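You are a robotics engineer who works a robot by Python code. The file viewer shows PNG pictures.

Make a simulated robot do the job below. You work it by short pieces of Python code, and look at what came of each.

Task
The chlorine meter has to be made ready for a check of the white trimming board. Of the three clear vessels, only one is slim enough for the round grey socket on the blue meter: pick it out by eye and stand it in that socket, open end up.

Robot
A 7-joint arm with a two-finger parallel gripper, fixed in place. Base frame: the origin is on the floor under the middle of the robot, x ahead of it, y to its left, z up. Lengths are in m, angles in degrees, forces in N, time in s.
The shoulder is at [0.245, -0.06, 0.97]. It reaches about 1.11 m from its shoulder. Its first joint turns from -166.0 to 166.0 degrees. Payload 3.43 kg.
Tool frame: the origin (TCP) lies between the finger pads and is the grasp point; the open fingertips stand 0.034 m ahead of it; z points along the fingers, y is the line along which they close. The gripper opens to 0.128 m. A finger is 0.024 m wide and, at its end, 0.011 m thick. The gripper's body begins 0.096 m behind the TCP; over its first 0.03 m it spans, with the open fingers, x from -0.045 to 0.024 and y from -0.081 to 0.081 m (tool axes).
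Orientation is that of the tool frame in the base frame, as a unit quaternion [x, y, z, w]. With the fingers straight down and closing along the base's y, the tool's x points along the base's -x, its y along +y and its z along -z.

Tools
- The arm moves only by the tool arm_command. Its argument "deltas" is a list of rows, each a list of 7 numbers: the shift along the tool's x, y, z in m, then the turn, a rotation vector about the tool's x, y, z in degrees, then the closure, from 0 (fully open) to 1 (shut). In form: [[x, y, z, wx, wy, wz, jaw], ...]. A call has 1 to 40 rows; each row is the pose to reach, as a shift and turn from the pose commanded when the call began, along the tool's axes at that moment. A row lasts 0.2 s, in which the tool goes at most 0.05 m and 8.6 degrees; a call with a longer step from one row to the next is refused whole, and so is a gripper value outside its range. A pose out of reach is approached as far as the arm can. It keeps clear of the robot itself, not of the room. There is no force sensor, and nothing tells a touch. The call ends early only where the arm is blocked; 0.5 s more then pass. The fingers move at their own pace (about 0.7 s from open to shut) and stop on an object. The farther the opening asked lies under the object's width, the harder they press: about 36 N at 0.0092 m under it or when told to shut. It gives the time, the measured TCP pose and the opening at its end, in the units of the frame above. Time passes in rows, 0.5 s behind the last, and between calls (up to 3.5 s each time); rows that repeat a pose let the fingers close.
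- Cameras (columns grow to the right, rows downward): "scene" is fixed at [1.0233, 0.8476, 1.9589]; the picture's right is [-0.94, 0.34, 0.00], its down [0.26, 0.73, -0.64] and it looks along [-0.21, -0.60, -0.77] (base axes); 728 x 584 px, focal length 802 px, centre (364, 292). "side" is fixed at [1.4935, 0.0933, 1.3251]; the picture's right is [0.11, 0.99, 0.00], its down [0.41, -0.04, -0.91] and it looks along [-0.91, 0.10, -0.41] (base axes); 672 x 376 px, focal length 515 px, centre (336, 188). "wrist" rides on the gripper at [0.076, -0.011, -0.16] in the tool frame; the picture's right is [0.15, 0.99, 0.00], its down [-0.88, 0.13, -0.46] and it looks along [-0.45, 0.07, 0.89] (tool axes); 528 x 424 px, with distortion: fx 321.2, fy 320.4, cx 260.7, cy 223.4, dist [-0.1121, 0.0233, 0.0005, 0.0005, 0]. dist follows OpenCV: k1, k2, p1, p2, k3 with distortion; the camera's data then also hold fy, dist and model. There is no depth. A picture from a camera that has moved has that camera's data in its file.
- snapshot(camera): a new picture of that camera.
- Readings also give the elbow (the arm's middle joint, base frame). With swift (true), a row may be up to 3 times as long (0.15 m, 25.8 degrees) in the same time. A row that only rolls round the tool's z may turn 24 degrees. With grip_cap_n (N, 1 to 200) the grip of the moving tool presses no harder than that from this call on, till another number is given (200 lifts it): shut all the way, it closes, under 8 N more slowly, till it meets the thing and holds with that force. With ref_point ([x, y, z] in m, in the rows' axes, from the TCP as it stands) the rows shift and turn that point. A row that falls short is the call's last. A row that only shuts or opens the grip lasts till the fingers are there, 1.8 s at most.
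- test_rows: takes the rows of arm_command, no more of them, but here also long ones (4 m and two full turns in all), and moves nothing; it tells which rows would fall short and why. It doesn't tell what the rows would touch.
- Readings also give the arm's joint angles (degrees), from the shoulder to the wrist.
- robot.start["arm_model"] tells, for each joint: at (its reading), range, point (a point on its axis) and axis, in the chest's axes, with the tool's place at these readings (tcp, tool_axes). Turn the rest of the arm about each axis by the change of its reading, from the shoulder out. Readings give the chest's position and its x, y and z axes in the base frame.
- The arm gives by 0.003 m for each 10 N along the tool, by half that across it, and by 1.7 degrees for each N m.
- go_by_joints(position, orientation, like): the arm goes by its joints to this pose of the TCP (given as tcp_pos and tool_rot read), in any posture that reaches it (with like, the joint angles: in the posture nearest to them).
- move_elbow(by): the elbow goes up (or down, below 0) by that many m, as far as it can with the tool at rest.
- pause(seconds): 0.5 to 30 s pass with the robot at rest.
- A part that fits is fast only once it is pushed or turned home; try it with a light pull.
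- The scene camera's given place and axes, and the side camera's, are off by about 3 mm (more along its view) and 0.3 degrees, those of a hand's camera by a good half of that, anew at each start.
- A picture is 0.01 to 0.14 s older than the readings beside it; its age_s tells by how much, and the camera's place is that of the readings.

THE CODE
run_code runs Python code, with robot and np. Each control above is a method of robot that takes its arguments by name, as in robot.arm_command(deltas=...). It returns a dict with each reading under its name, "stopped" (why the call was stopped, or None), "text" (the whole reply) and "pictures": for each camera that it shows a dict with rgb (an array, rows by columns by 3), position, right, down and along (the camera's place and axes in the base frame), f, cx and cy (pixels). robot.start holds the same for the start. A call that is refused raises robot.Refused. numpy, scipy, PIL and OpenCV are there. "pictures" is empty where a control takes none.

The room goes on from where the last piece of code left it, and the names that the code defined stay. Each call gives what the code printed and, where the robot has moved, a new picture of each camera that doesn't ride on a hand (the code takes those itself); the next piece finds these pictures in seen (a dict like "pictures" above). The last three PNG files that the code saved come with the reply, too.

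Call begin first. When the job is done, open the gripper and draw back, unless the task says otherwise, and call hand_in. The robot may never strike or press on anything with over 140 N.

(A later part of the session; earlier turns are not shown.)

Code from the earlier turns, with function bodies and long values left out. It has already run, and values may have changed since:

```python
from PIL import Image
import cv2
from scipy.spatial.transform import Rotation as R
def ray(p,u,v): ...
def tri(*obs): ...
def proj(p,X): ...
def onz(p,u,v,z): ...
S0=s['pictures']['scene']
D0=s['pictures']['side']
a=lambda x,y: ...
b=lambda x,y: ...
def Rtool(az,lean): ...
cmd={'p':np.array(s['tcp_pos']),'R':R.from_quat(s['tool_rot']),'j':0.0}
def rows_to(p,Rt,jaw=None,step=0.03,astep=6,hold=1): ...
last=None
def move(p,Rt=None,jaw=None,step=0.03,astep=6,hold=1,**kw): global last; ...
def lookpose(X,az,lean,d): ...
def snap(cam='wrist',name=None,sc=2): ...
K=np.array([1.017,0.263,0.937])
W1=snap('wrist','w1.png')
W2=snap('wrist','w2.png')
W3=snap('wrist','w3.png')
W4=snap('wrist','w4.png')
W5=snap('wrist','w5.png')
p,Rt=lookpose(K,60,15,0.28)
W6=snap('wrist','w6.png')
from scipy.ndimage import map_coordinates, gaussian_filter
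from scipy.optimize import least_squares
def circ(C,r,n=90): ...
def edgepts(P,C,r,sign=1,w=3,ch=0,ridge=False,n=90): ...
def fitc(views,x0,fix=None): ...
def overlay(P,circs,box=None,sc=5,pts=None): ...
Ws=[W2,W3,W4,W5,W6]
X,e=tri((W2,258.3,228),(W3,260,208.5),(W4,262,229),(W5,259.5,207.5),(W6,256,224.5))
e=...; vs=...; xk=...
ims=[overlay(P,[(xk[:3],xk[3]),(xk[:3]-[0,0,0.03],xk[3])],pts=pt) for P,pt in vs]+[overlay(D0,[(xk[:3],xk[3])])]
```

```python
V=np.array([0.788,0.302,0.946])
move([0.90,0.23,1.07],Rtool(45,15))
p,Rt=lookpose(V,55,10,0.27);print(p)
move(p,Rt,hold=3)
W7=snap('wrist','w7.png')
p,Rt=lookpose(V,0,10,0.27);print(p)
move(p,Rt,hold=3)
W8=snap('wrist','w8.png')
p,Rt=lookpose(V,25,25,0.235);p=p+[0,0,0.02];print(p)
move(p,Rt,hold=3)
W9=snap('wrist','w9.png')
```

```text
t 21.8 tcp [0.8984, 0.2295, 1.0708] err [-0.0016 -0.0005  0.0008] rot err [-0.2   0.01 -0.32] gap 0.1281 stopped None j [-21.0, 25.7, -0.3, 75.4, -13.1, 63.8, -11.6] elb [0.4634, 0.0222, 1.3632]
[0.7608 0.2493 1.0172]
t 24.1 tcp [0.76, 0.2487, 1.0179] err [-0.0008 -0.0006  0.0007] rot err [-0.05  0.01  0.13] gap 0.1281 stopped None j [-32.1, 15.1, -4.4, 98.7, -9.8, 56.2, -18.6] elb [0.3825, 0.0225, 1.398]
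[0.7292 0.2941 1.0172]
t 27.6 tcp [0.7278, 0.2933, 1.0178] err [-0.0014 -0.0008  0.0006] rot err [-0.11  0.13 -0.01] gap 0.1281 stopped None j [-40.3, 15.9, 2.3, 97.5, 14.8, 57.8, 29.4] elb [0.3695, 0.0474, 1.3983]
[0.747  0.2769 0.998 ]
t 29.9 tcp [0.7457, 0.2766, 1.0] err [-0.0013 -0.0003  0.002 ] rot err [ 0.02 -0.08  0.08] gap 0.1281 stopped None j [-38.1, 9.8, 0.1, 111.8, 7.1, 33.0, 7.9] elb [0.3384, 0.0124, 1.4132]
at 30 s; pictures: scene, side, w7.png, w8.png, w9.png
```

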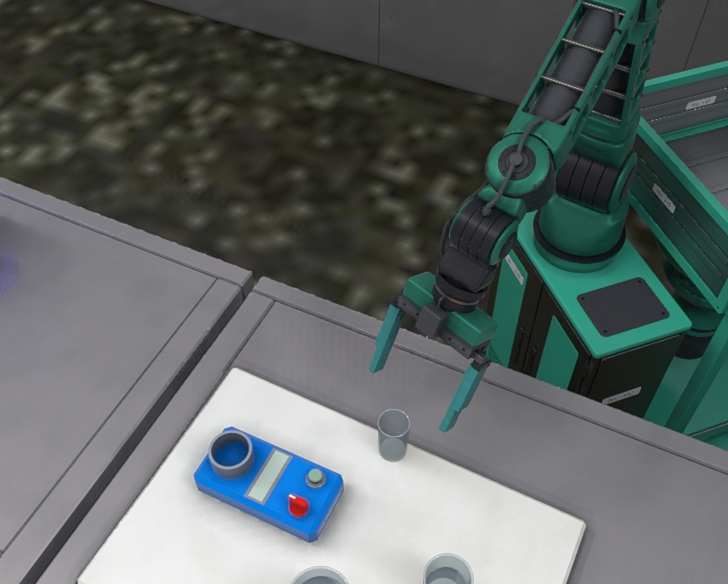

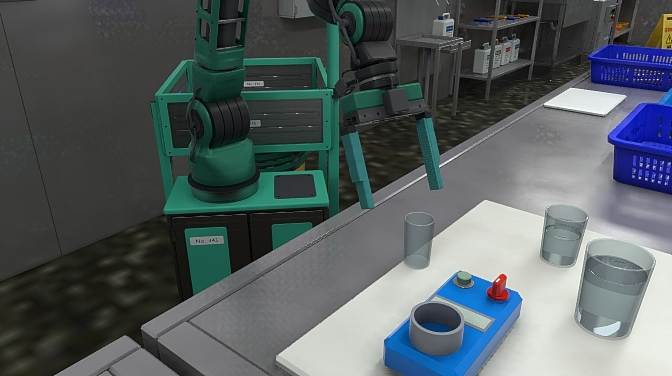

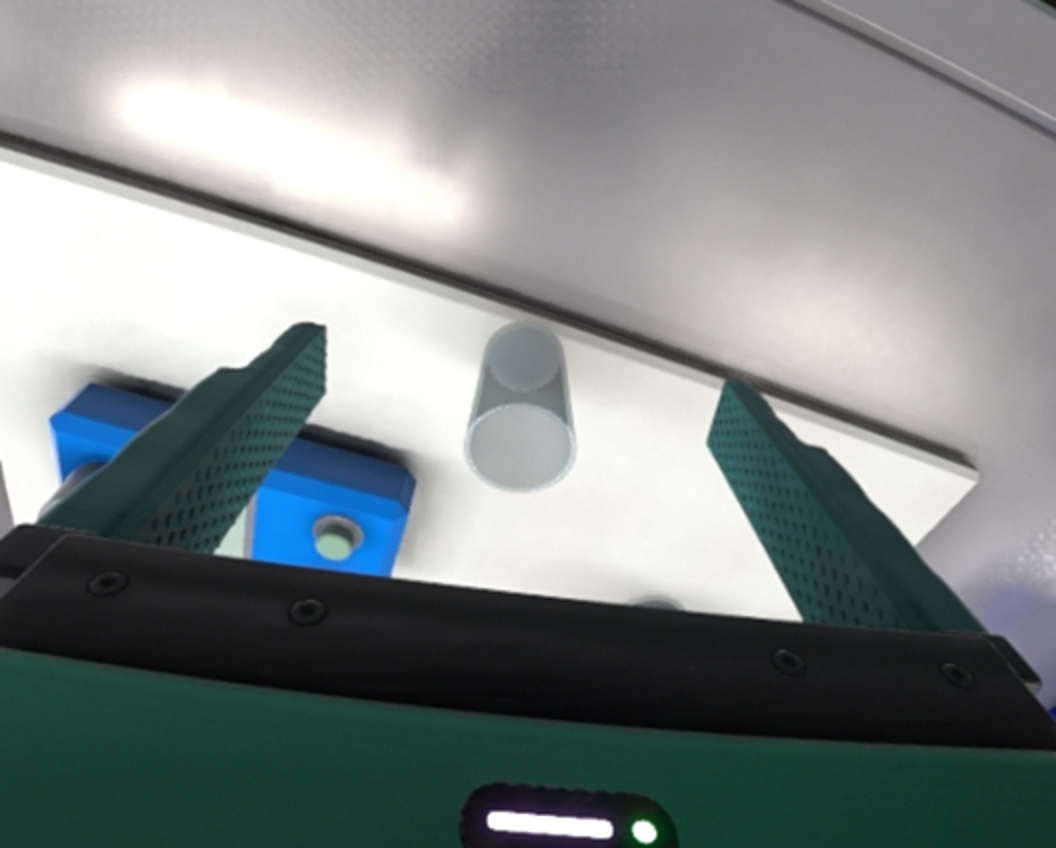

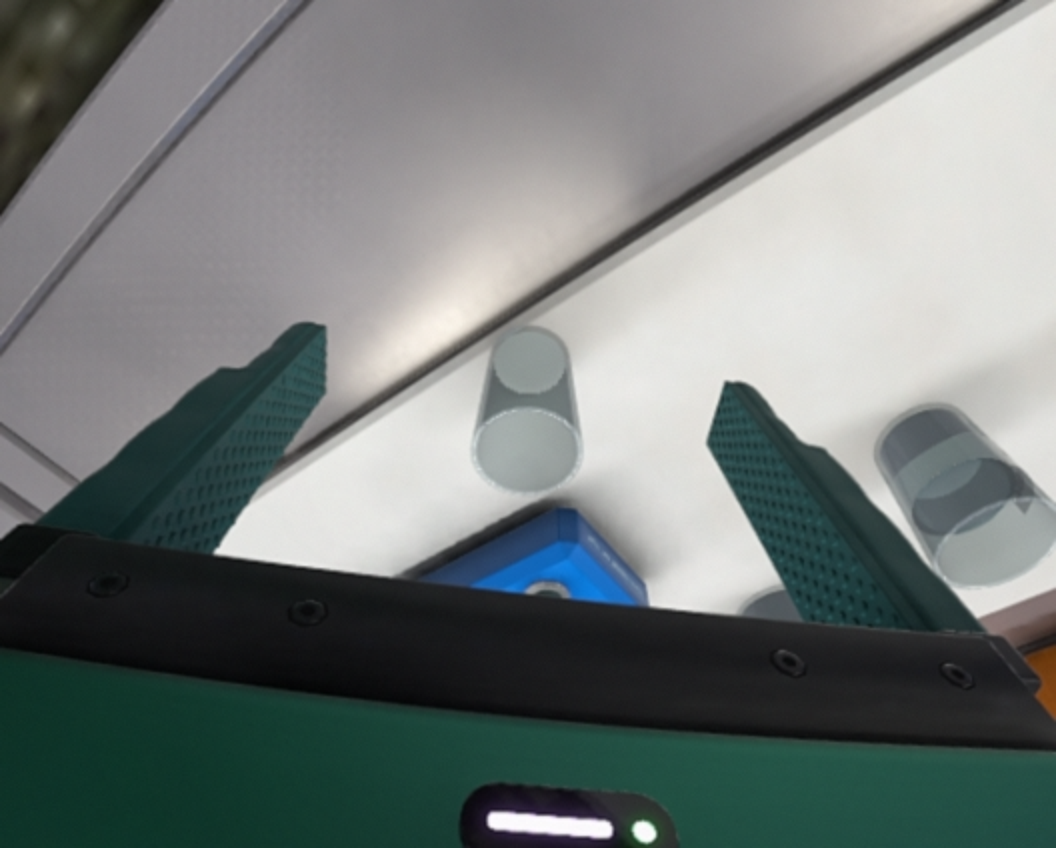

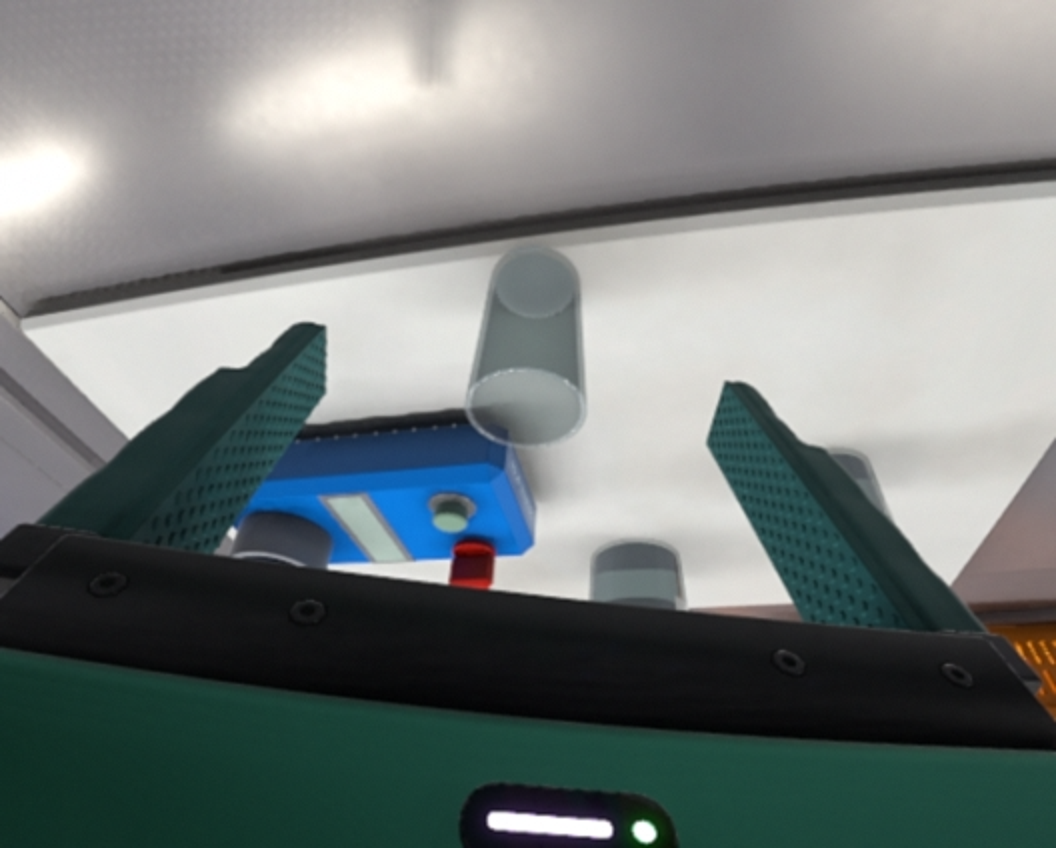

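```python
Wv=[W1,W7,W8,W9]
X,e=tri((W1,258.7,229),(W7,260.3,223.5),(W8,263.5,225),(W9,263,203));print(X,e)
Xb,e=tri((W1,259,197.5),(W7,262,178),(W8,264.7,180),(W9,267.5,141));print(Xb,e)
xv=np.r_[X,0.0228]
for it in range(2):
    vs=[(P,edgepts(P,xv[:3],xv[3],w=1.5,ridge=True,ch=None)) for P in Wv]
    xv,e=fitc(vs,xv);print(xv,e)
ims=[]
for P,pt in vs:
    ims.append(overlay(P,[(xv[:3],xv[3]),(xv[:3]-[0,0,0.08],0.022)],pts=pt))
ims+=[overlay(D0,[(xv[:3],xv[3]),(xv[:3]-[0,0,0.08],0.022)]),overlay(S0,[(xv[:3],xv[3]),(xv[:3]-[0,0,0.08],0.022)])]
Image.fromarray(np.vstack([np.hstack(ims[:3]),np.hstack(ims[3:])])).save('o.png')
```

```text
[0.7874 0.3006 0.9466] [np.float64(0.00047673546622800016), np.float64(0.0015329123245574118), np.float64(0.000764509723870077), np.float64(0.0010475520240288557)]
[0.7877 0.3004 0.8688] [np.float64(0.0005647219923402158), np.float64(0.0018905663370811755), np.float64(0.0007293788070819437), np.float64(0.0013113310006888867)]
[0.7881 0.3009 0.9472 0.023 ] 0.6578931158744445
[0.7887 0.3012 0.9476 0.0229] 0.5143206262212355
at 30 s; pictures: o.png
```

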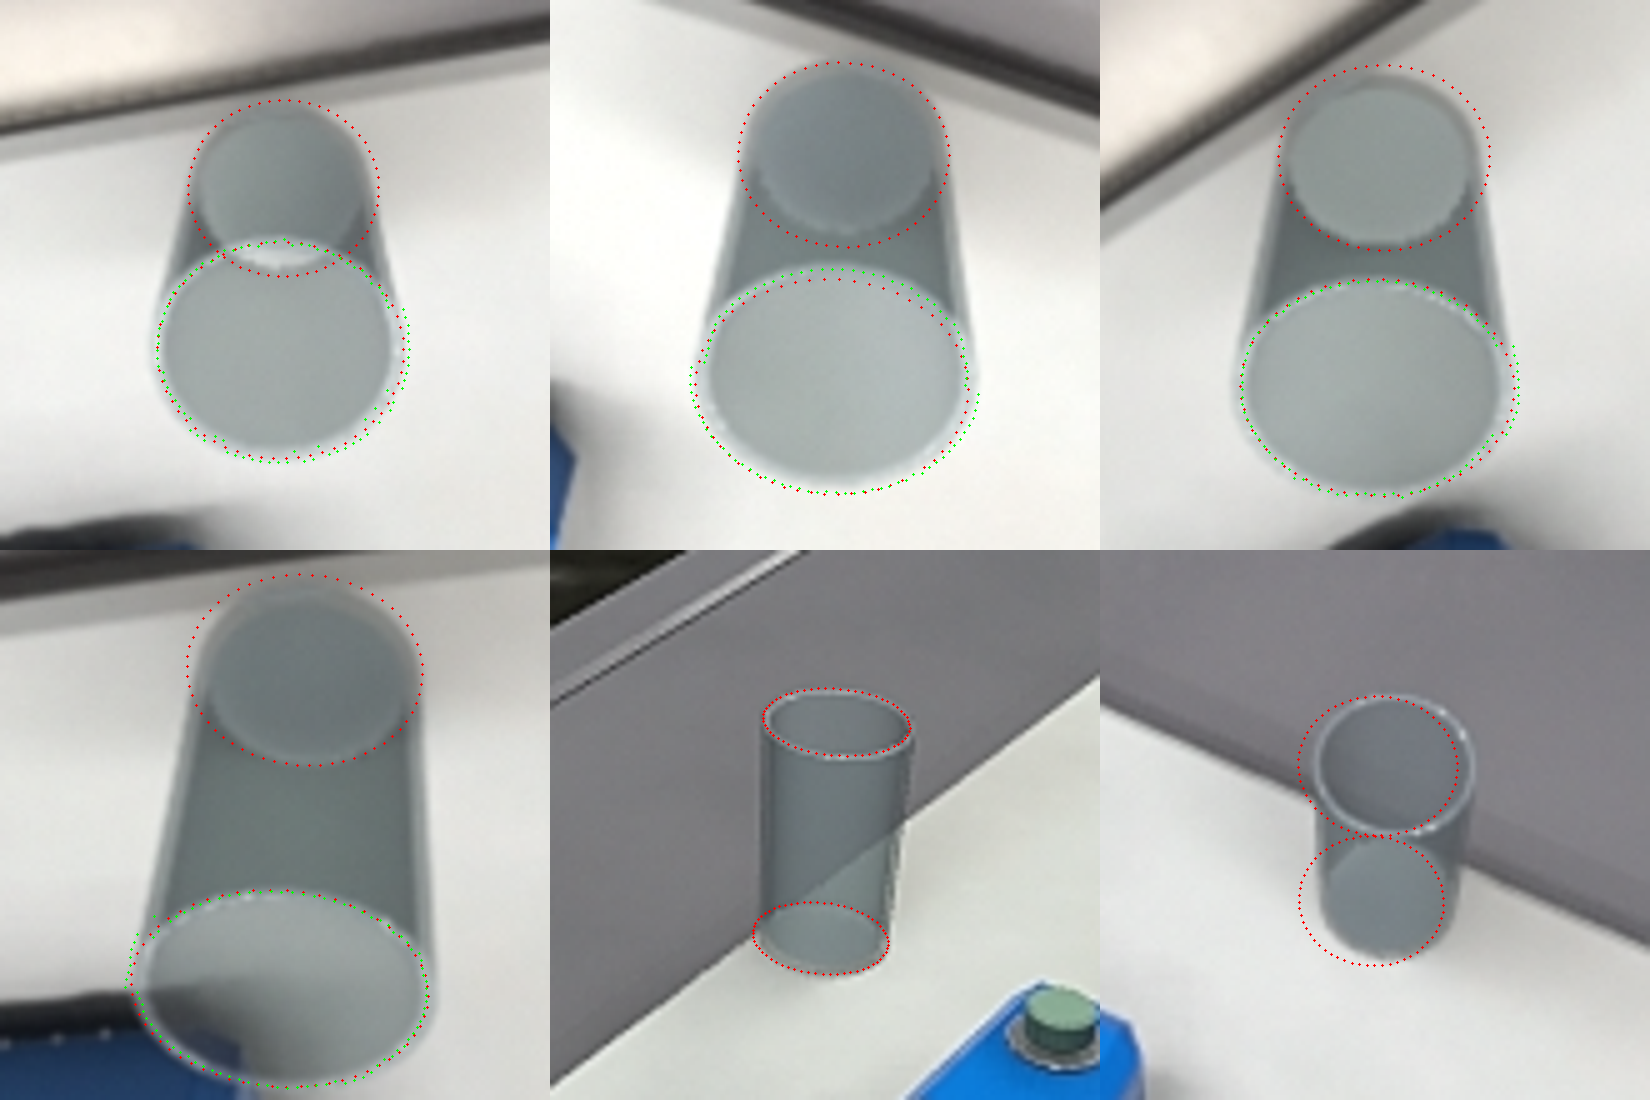

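```python
V=np.array([0.7882,0.3009,0.947])
Rg=Rtool(25,25);h=np.array([np.cos(np.radians(25)),np.sin(np.radians(25)),0]);lat=np.array([-h[1],h[0],0])
G=V-0.006*h-[0,0,0.002]
bias=np.array([-0.0013,-0.0003,0.002])
move(G-bias-Rg.apply([0,0,0.045]),Rg,jaw=0.35,hold=2)
move(G-bias,Rg,step=0.012,hold=3)
print(G)
W10=snap('wrist','w10.png')
Image.fromarray(overlay(W10,[(V,0.0235),(V-[0,0,0.08],0.0215)],box=(140,60,400,280),sc=4)).save('o.png')
```

```text
t 31.0 tcp [0.7658, 0.2893, 0.985] err [-0.001  -0.0013  0.0012] rot err [-0.01  0.14 -0.02] gap 0.0832 stopped None j [-37.8, 13.4, 0.1, 109.0, 6.7, 32.3, 7.8] elb [0.3634, 0.0306, 1.4026]
t 32.9 tcp [0.7817, 0.2971, 0.9429] err [-0.0024 -0.0016 -0.0001] rot err [-0.01  0.14 -0.02] gap 0.0832 stopped None j [-37.2, 17.9, 0.1, 109.0, 6.2, 27.9, 8.1] elb [0.3892, 0.0459, 1.3884]
[0.7828 0.2984 0.945 ]
at 33 s; pictures: scene, side, w10.png, o.png
```

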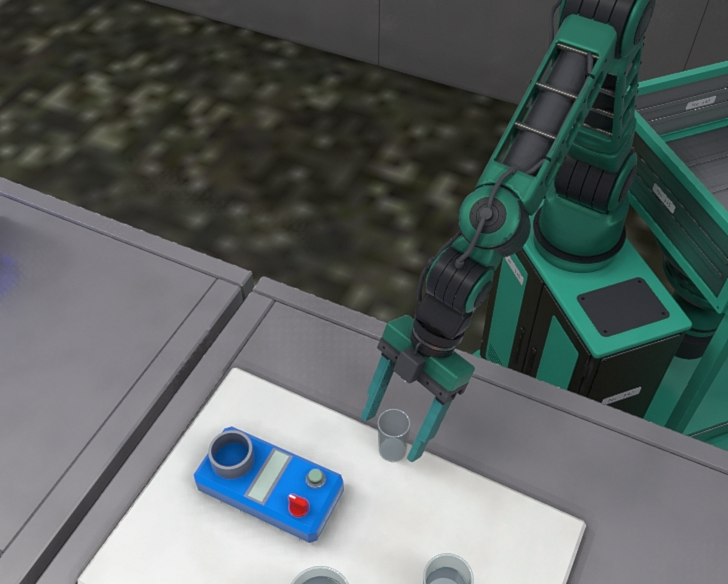

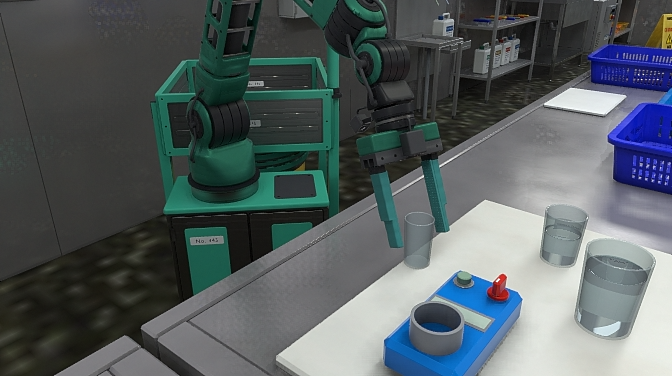

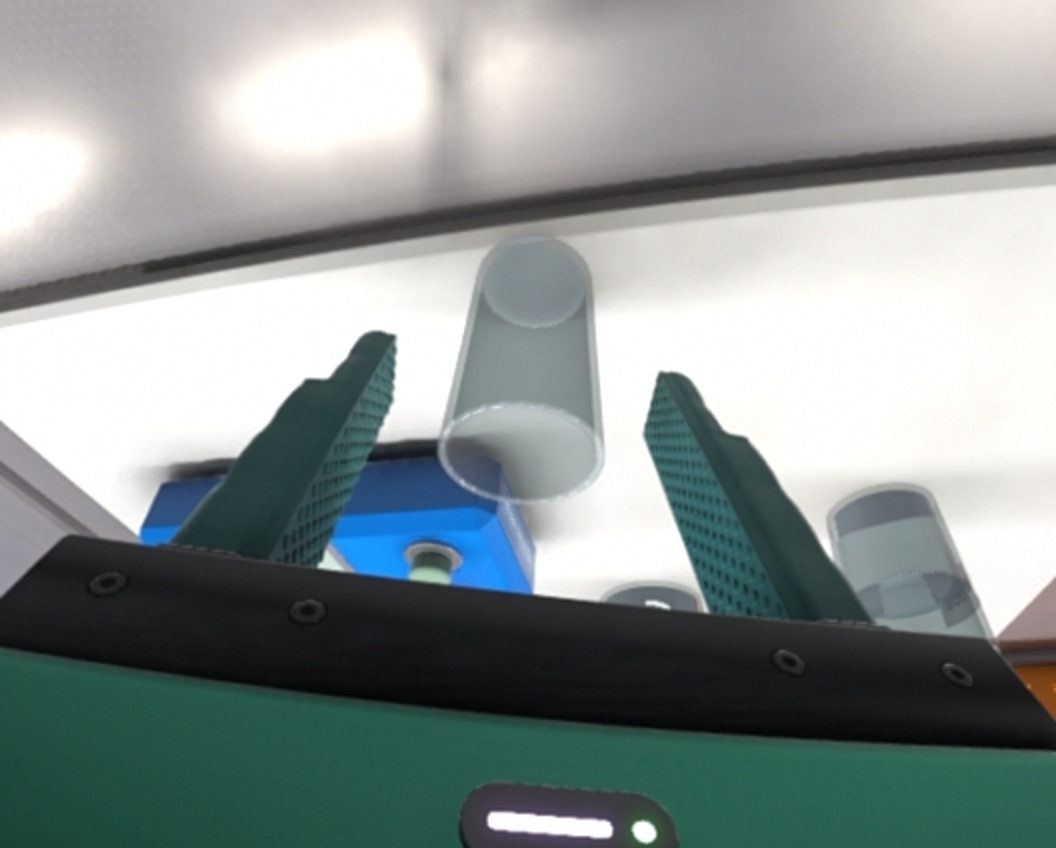

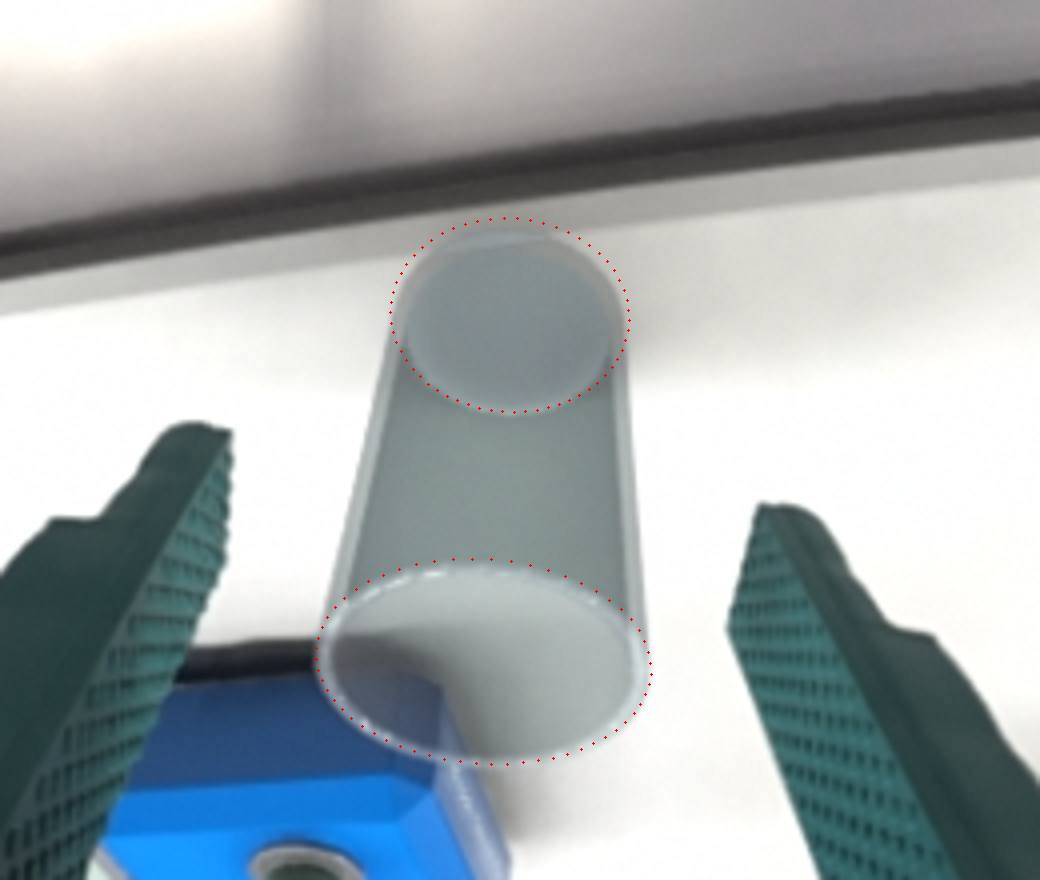

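```python
def toolpose(r): return np.array(r['tcp_pos']),R.from_quat(r['tool_rot'])
tp,tR=toolpose(last)
for x in (0.012,-0.012):
    for y in (-0.0416,0.0416):
        print(x,y,(proj(W10,tp+tR.apply([x,y,0.034]))[0]-[140,60]+0.5)*4)
print('vessel top in tool',tR.inv().apply(V-tp))
move(cmd['p']+(G-tp),hold=3)
tp,tR=toolpose(last);print('vessel top in tool',tR.inv().apply(V-tp))
W11=snap('wrist')
Image.fromarray(overlay(W11,[(V,0.0235),(V-[0,0,0.079],0.021)],box=(140,60,400,280),sc=4)).save('o.png')
```

```text
0.012 -0.0416 [234.6548 419.4678]
0.012 0.0416 [753.4358 492.9034]
-0.012 -0.0416 [225.3093 559.0925]
-0.012 0.0416 [719.7122 625.5148]
vessel top in tool [-0.0085  0.0007 -0.0006]
t 33.8 tcp [0.7819, 0.2989, 0.9464] err [-0.0032 -0.001   0.0013] rot err [-0.01  0.14 -0.02] gap 0.0832 stopped None j [-37.3, 17.9, 0.1, 108.6, 6.3, 28.2, 8.1] elb [0.3892, 0.0459, 1.3884]
vessel top in tool [-0.0062 -0.0008  0.0022]
at 34 s; pictures: scene, side, o.png
```

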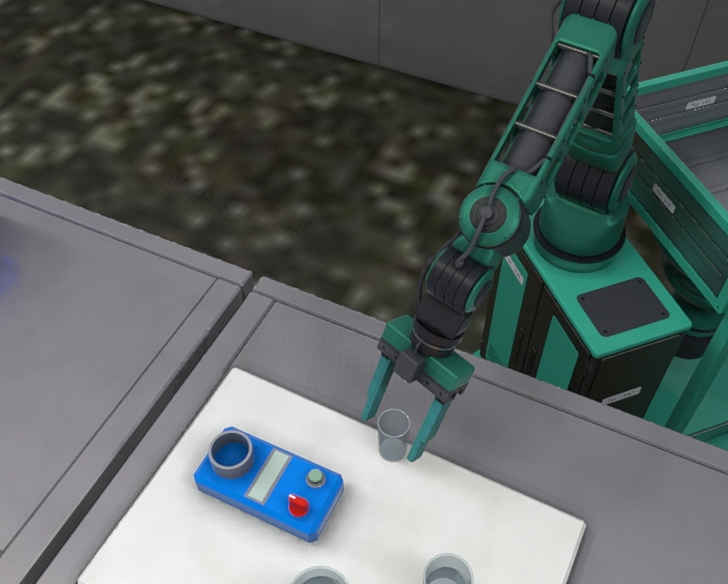

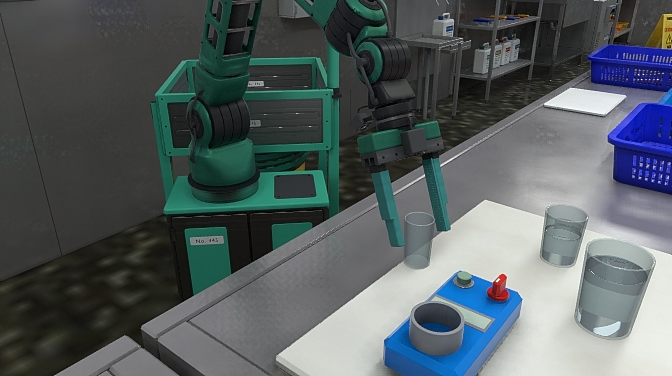

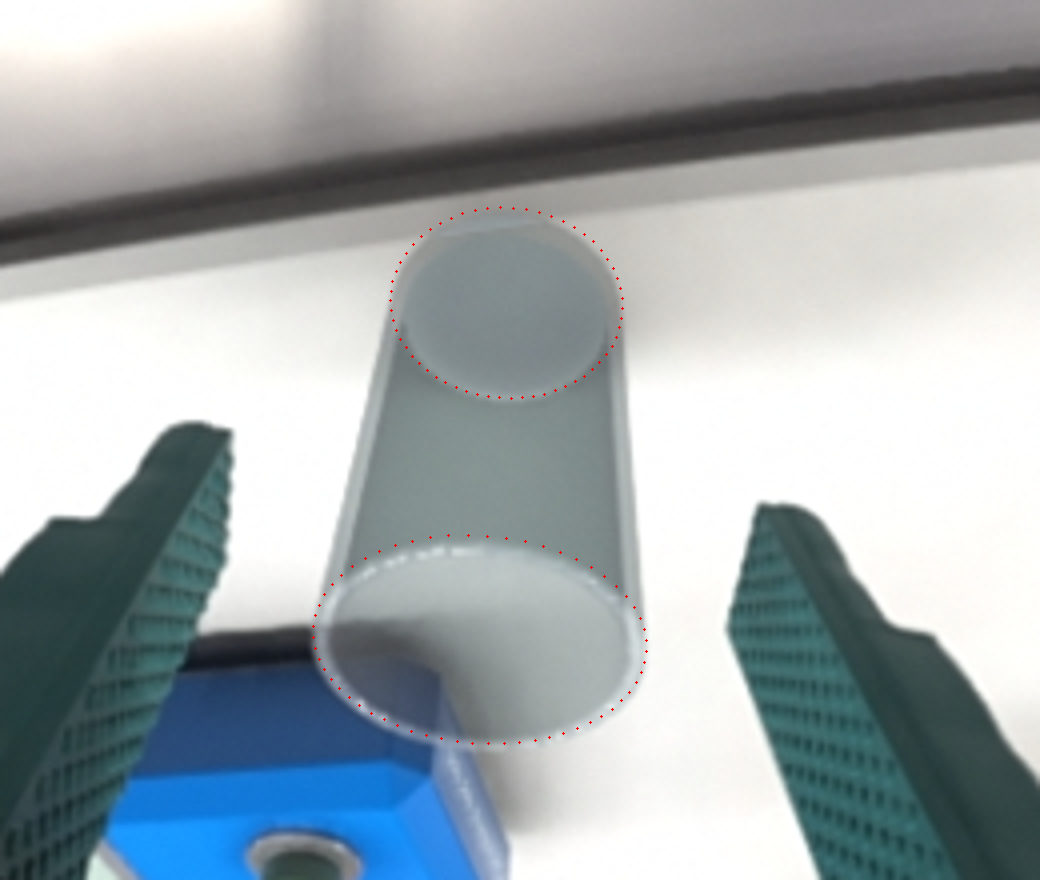

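```python
move(cmd['p']+0.0015*h-0.0007*lat,hold=2)
r=robot.arm_command(deltas=[[0,0,0,0,0,0,0.5]]*2,grip_cap_n=14);print(r['finger_gap'])
r=robot.arm_command(deltas=[[0,0,0,0,0,0,1.0]]*6,grip_cap_n=14);cmd['j']=1.0;last=r;print(r['text'])
tpG,tRG=toolpose(r)
W12=snap('wrist')
Image.fromarray(overlay(W12,[(V,0.0235),(V-[0,0,0.079],0.021)],box=(140,60,400,280),sc=4)).save('o.png')
```

```text
t 34.5 tcp [0.7841, 0.2988, 0.947] err [-0.0027 -0.0011  0.0019] rot err [-0.01  0.14 -0.02] gap 0.0832 stopped None j [-37.1, 18.1, 0.0, 108.3, 6.1, 28.3, 7.9] elb [0.3869, 0.0503, 1.3893]
0.0638
time: 38.3
tcp_pos: [0.7843, 0.2986, 0.947]
tool_rot: [-0.212, 0.954, 0.048, 0.209]
finger_gap: 0.0469
joint angles: [-37.1, 18.1, 0.1, 108.3, 6.2, 28.5, 7.9]
elbow: [0.389, 0.0475, 1.3906]
joints allow a turn about the tool's z of: [170.0, -180.0]
chest position: [0.2587, 0.0003, 0.9655]
chest axes: [[0.9999, 0.0, -0.0137], [0.0, 1.0, 0.0], [0.0137, 0.0, 0.9999]]
at 38 s; pictures: scene, side, o.png
```

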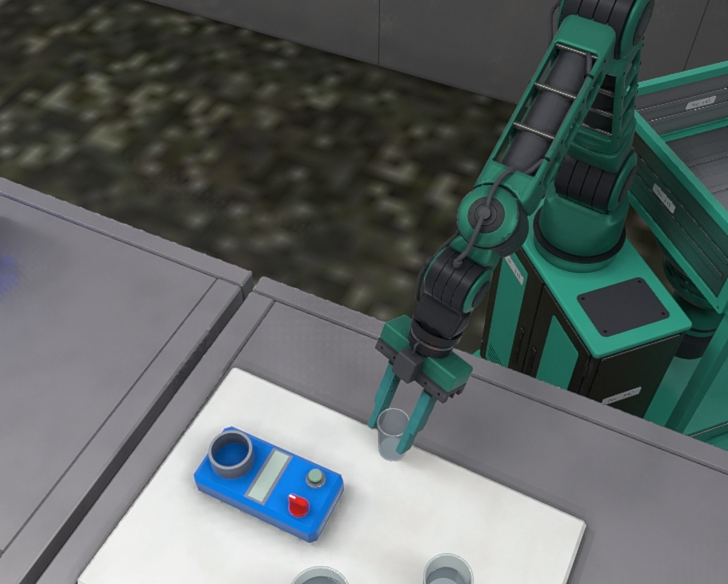

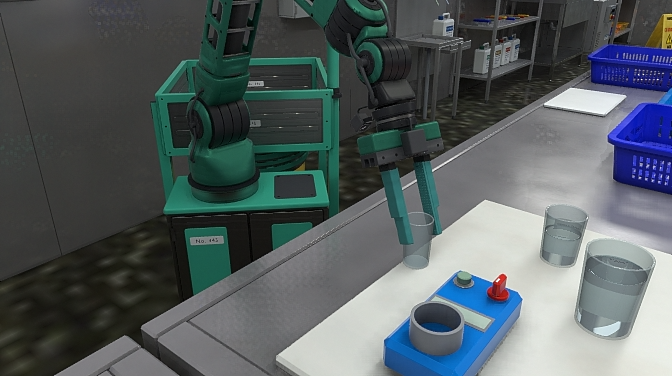

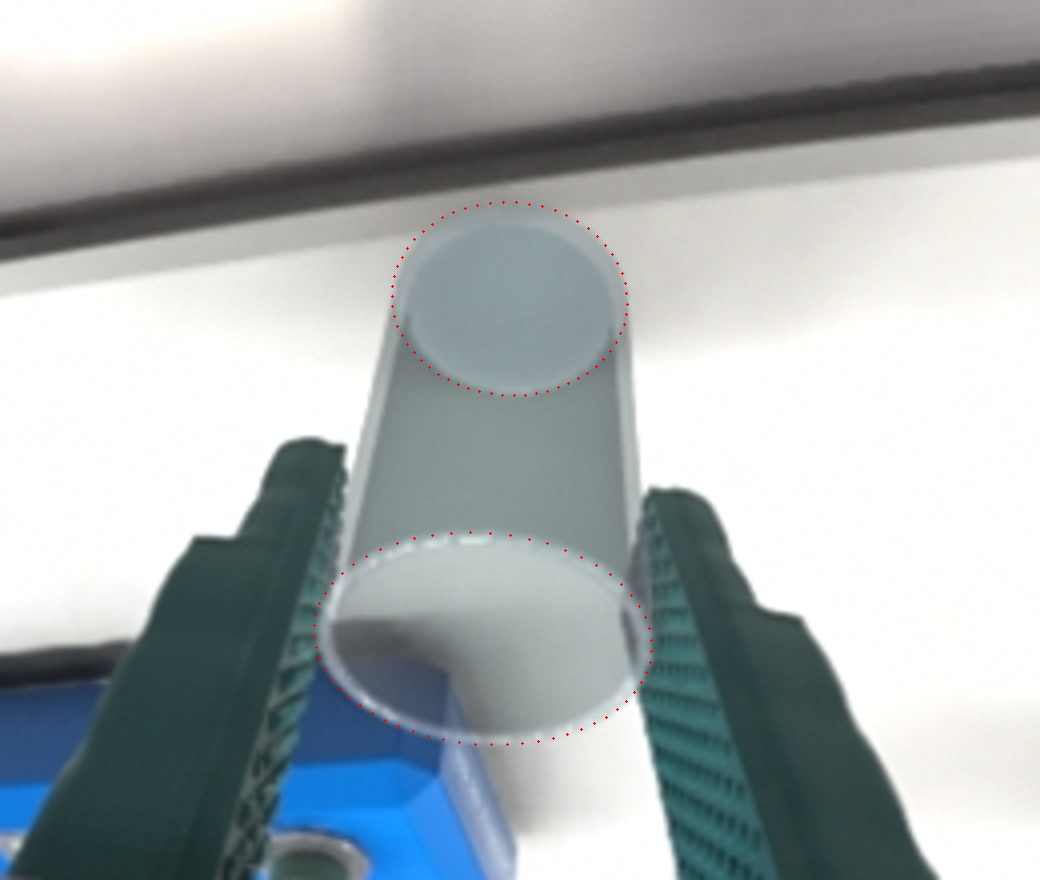

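```python
topT=tRG.inv().apply(V-tpG);botT=tRG.inv().apply(V-[0,0,0.079]-tpG);print(topT,botT)
move(cmd['p']+[0,0,0.02],step=0.01)
move(cmd['p']+[0,0,0.09],step=0.025,hold=3)
def held(r):
    tp,tR=toolpose(r);return tp+tR.apply(topT),tp+tR.apply(botT)
T,B=held(last);print(T,B)
W13=snap('wrist')
Image.fromarray(overlay(W13,[(T,0.0235),(B,0.021)],box=(140,60,400,280),sc=4)).save('o.png')
D=snap('side');S=snap('scene')
Image.fromarray(np.hstack([overlay(D,[(T,0.0235),(B,0.021)],sc=6),overlay(S,[(T,0.0235),(B,0.021)],sc=6)])).save('o2.png')
```

```text
[-0.0041  0.0004  0.0019] [0.029  0.0002 0.0736]
t 39.4 tcp [0.7852, 0.2994, 0.9667] err [-0.0016 -0.0005  0.0016] rot err [0.05 0.3  0.1 ] gap 0.0469 stopped None j [-37.2, 16.9, 0.1, 106.7, 6.4, 31.2, 7.6] elb [0.3846, 0.0413, 1.3931]
t 41.3 tcp [0.7859, 0.3001, 1.0566] err [-0.0009  0.0002  0.0015] rot err [0.05 0.3  0.1 ] gap 0.0469 stopped None j [-37.4, 12.6, 0.3, 99.1, 7.8, 43.0, 5.9] elb [0.3537, 0.024, 1.406]
[0.7898 0.3024 1.0566] [0.7898 0.3024 0.9776]
at 41 s; pictures: scene, side, o.png, o2.png
```

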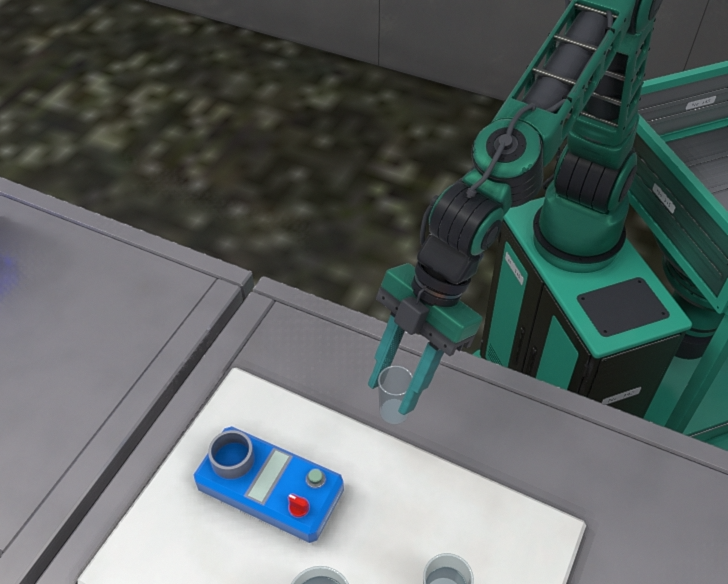

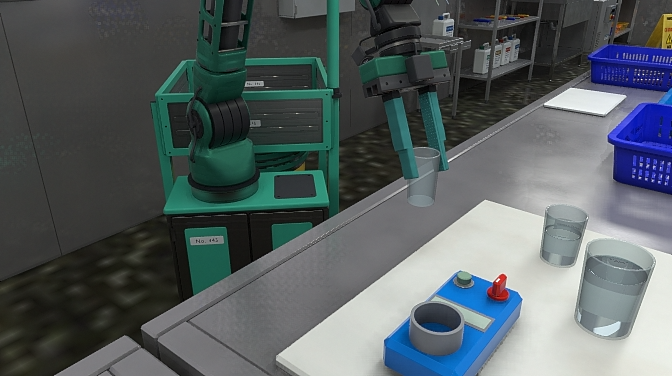

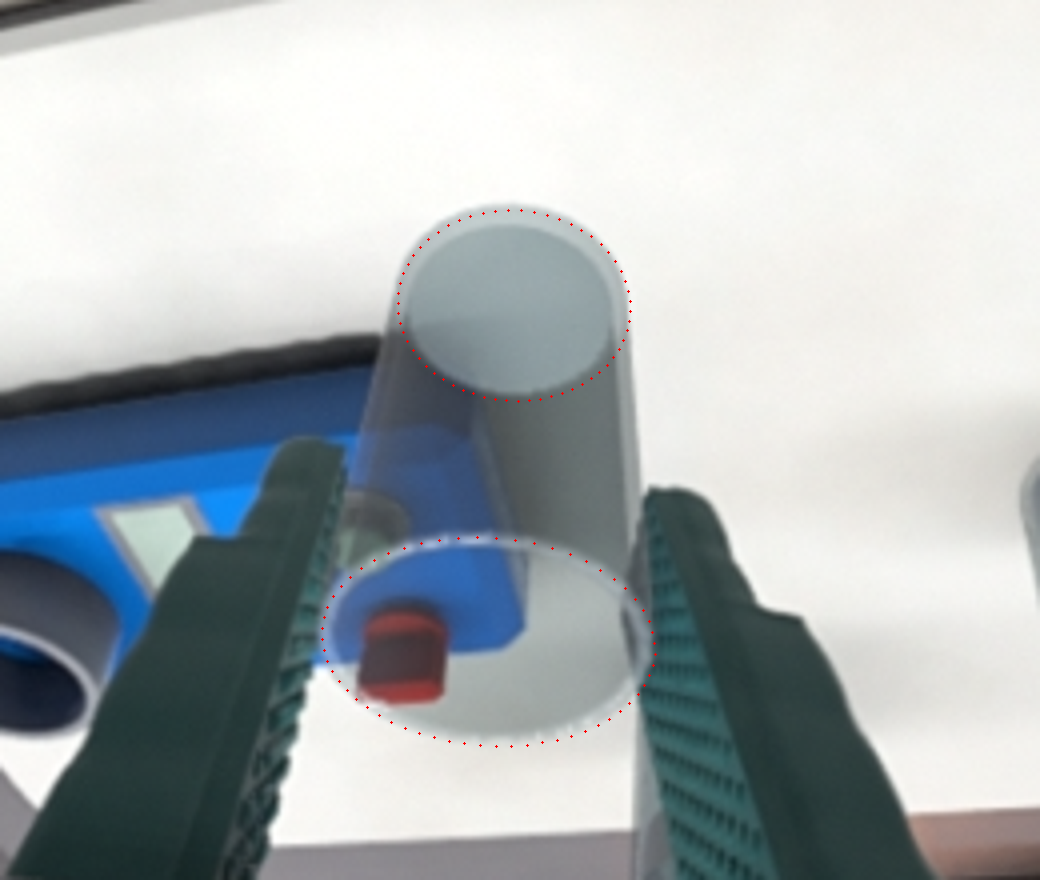

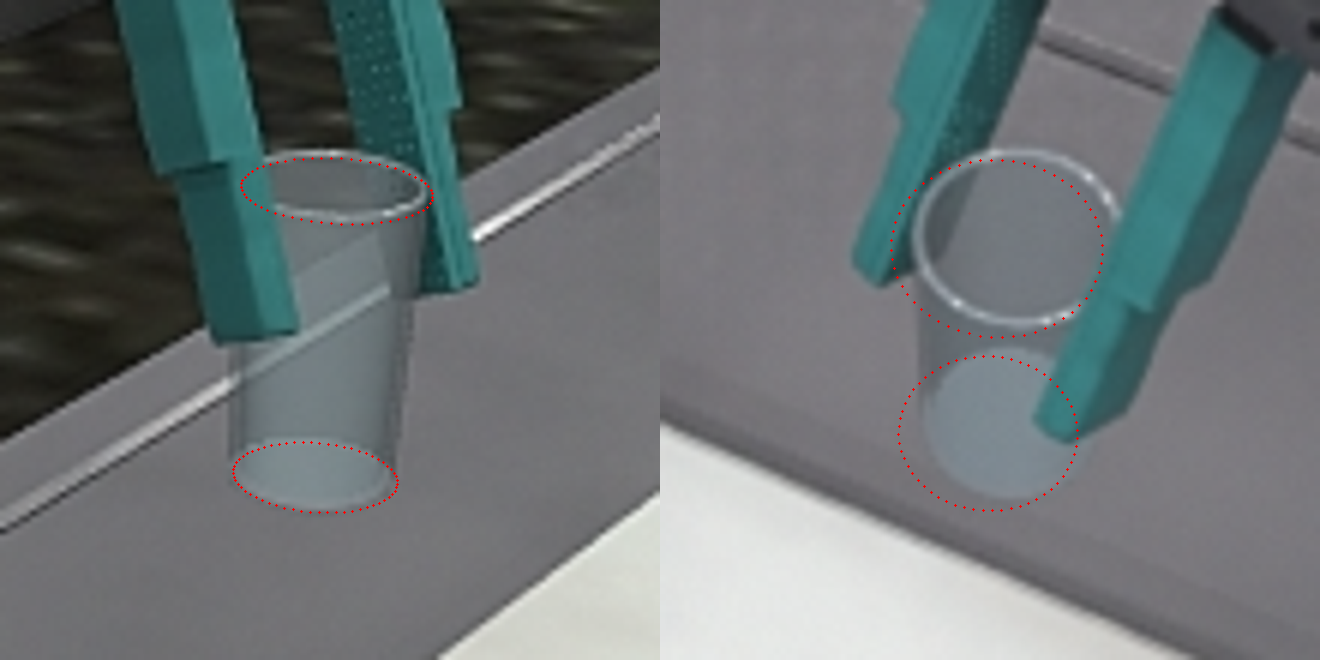

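```python
Kc=xk[:3].copy()
T,B=held(last)
tgt=np.r_[Kc[:2],B[2]+0.005]
print(robot.test_rows(deltas=rows_to(cmd['p']+tgt-B,Rg))['text'])
move(cmd['p']+tgt-B,step=0.025,hold=3)
T,B=held(last);print(T,B)
tgt=Kc+[0,0,0.012]
move(cmd['p']+tgt-B,step=0.01,hold=3)
T,B=held(last);print(T,B,B-Kc)
def look():
    global W,D,S
    T,B=held(last)
    W=snap('wrist');D=snap('side');S=snap('scene')
    Image.fromarray(overlay(W,[(T,0.0235),(B,0.021),(Kc,0.0265)],box=(160,50,380,270),sc=5)).save('o.png')
    Image.fromarray(np.hstack([overlay(D,[(B,0.021),(Kc,0.0265)],sc=7),overlay(S,[(B,0.021),(Kc,0.0265)],sc=7)])).save('o2.png')
look()
```

```text
every row is in reach
t 45.1 tcp [1.0195, 0.2587, 1.0617] err [-0.0002 -0.0015  0.0016] rot err [-0.22 -0.13  0.14] gap 0.046 stopped None j [-23.6, 37.2, -3.0, 59.5, -5.2, 57.5, 1.4] elb [0.5286, 0.0597, 1.3085]
[1.0234 0.261  1.0617] [1.024  0.2606 0.9827]
t 46.7 tcp [1.0165, 0.2608, 1.0317] err [-0.0019 -0.0014  0.0015] rot err [-0.22 -0.13  0.14] gap 0.046 stopped None j [-24.1, 37.3, -3.3, 63.6, -4.8, 53.3, 1.2] elb [0.529, 0.0632, 1.3055]
[1.0204 0.2631 1.0317] [1.021  0.2627 0.9527] [-0.0017  0.0001  0.0119]
at 47 s; pictures: scene, side, o.png, o2.png
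```

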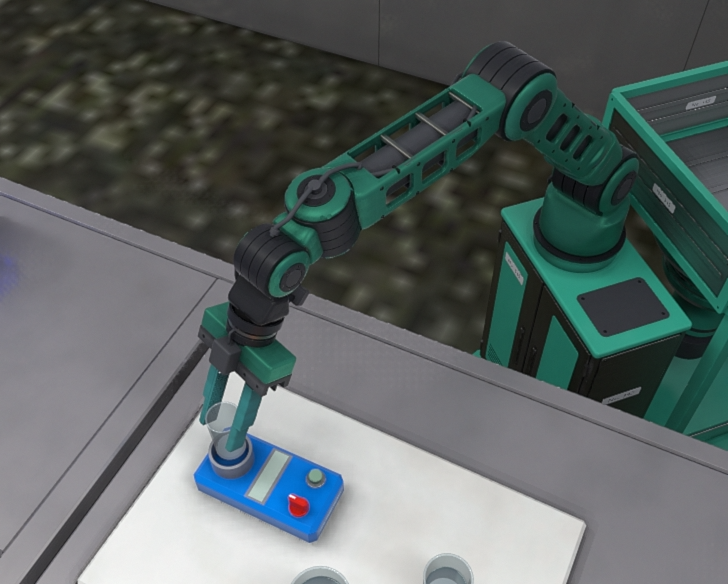

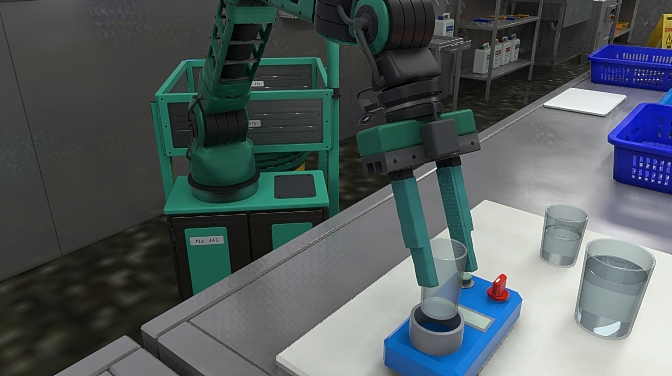

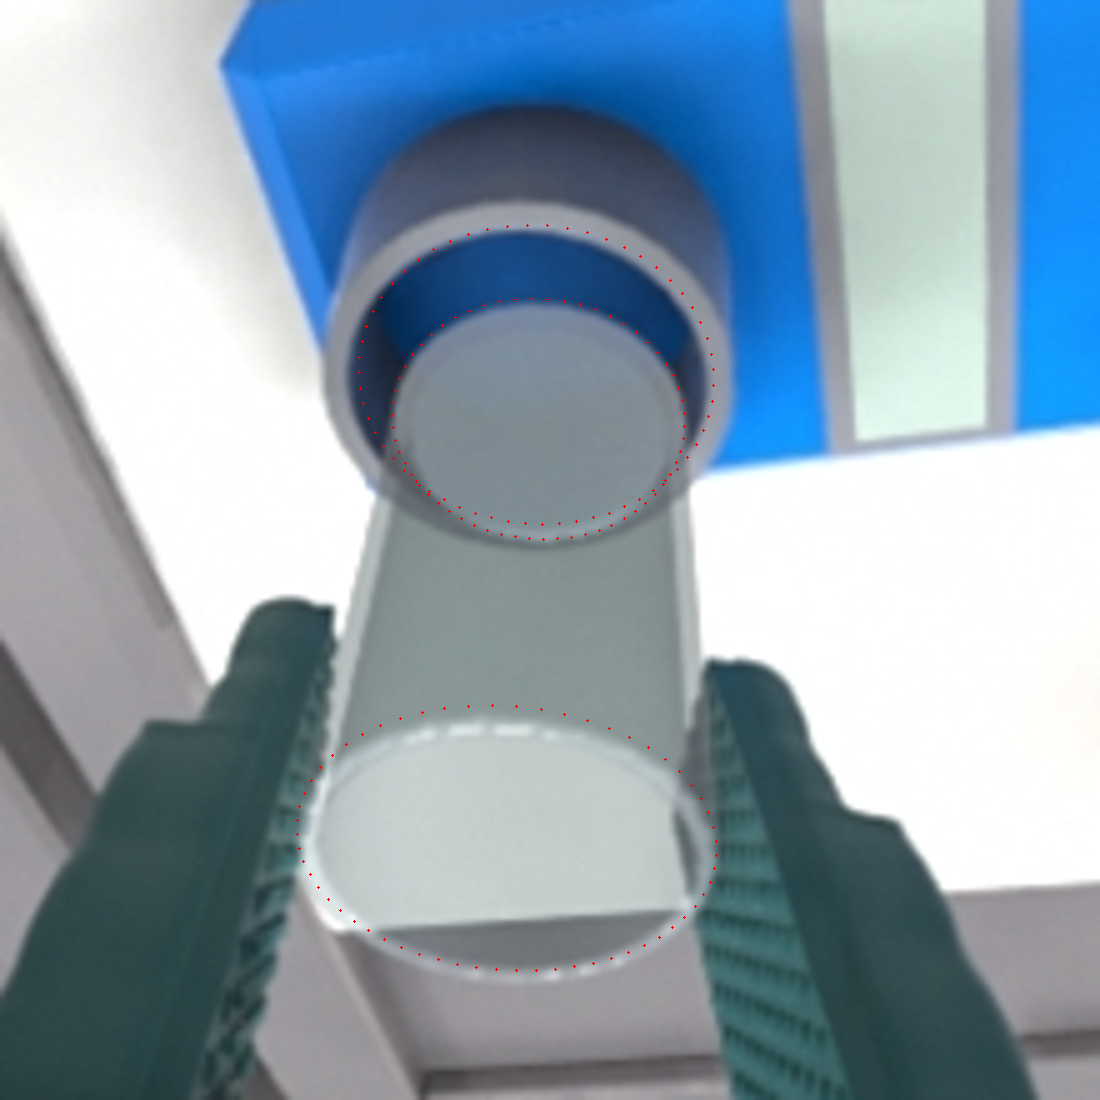

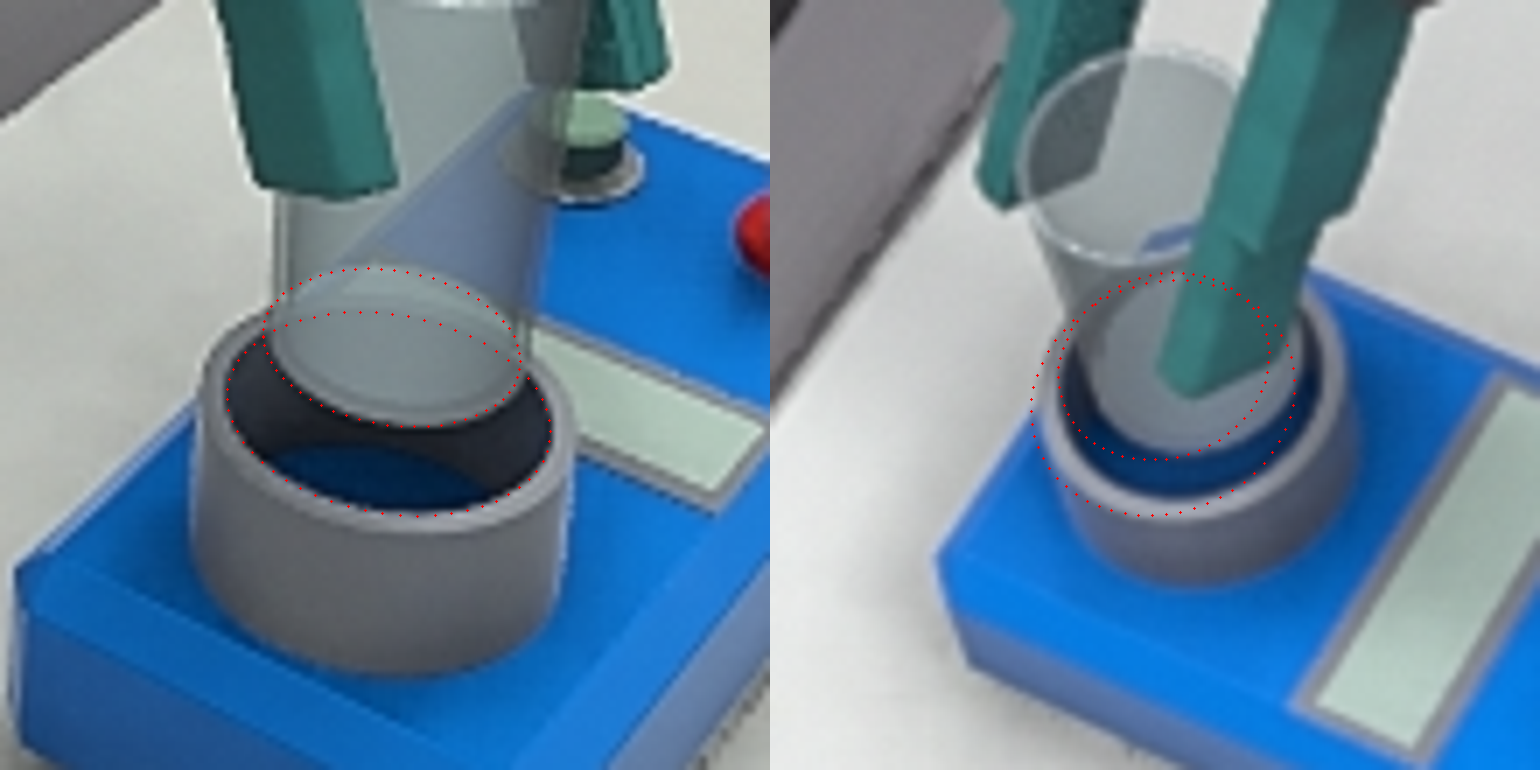

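```python
move(cmd['p']+[0.0025,-0.0012,-0.010],step=0.005,hold=3)
T,B=held(last);print(T,B,B-Kc)
look()
```

```text
t 48.2 tcp [1.0187, 0.2598, 1.0221] err [-0.0022 -0.0012  0.0019] rot err [-0.29 -0.26  0.  ] gap 0.046 stopped None j [-24.0, 37.7, -3.4, 64.2, -4.8, 52.2, 1.1] elb [0.5333, 0.0666, 1.3059]
[1.0226 0.2621 1.0221] [1.0234 0.2616 0.9431] [ 0.0007 -0.001   0.0023]
at 48 s; pictures: scene, side, o.png, o2.png
```

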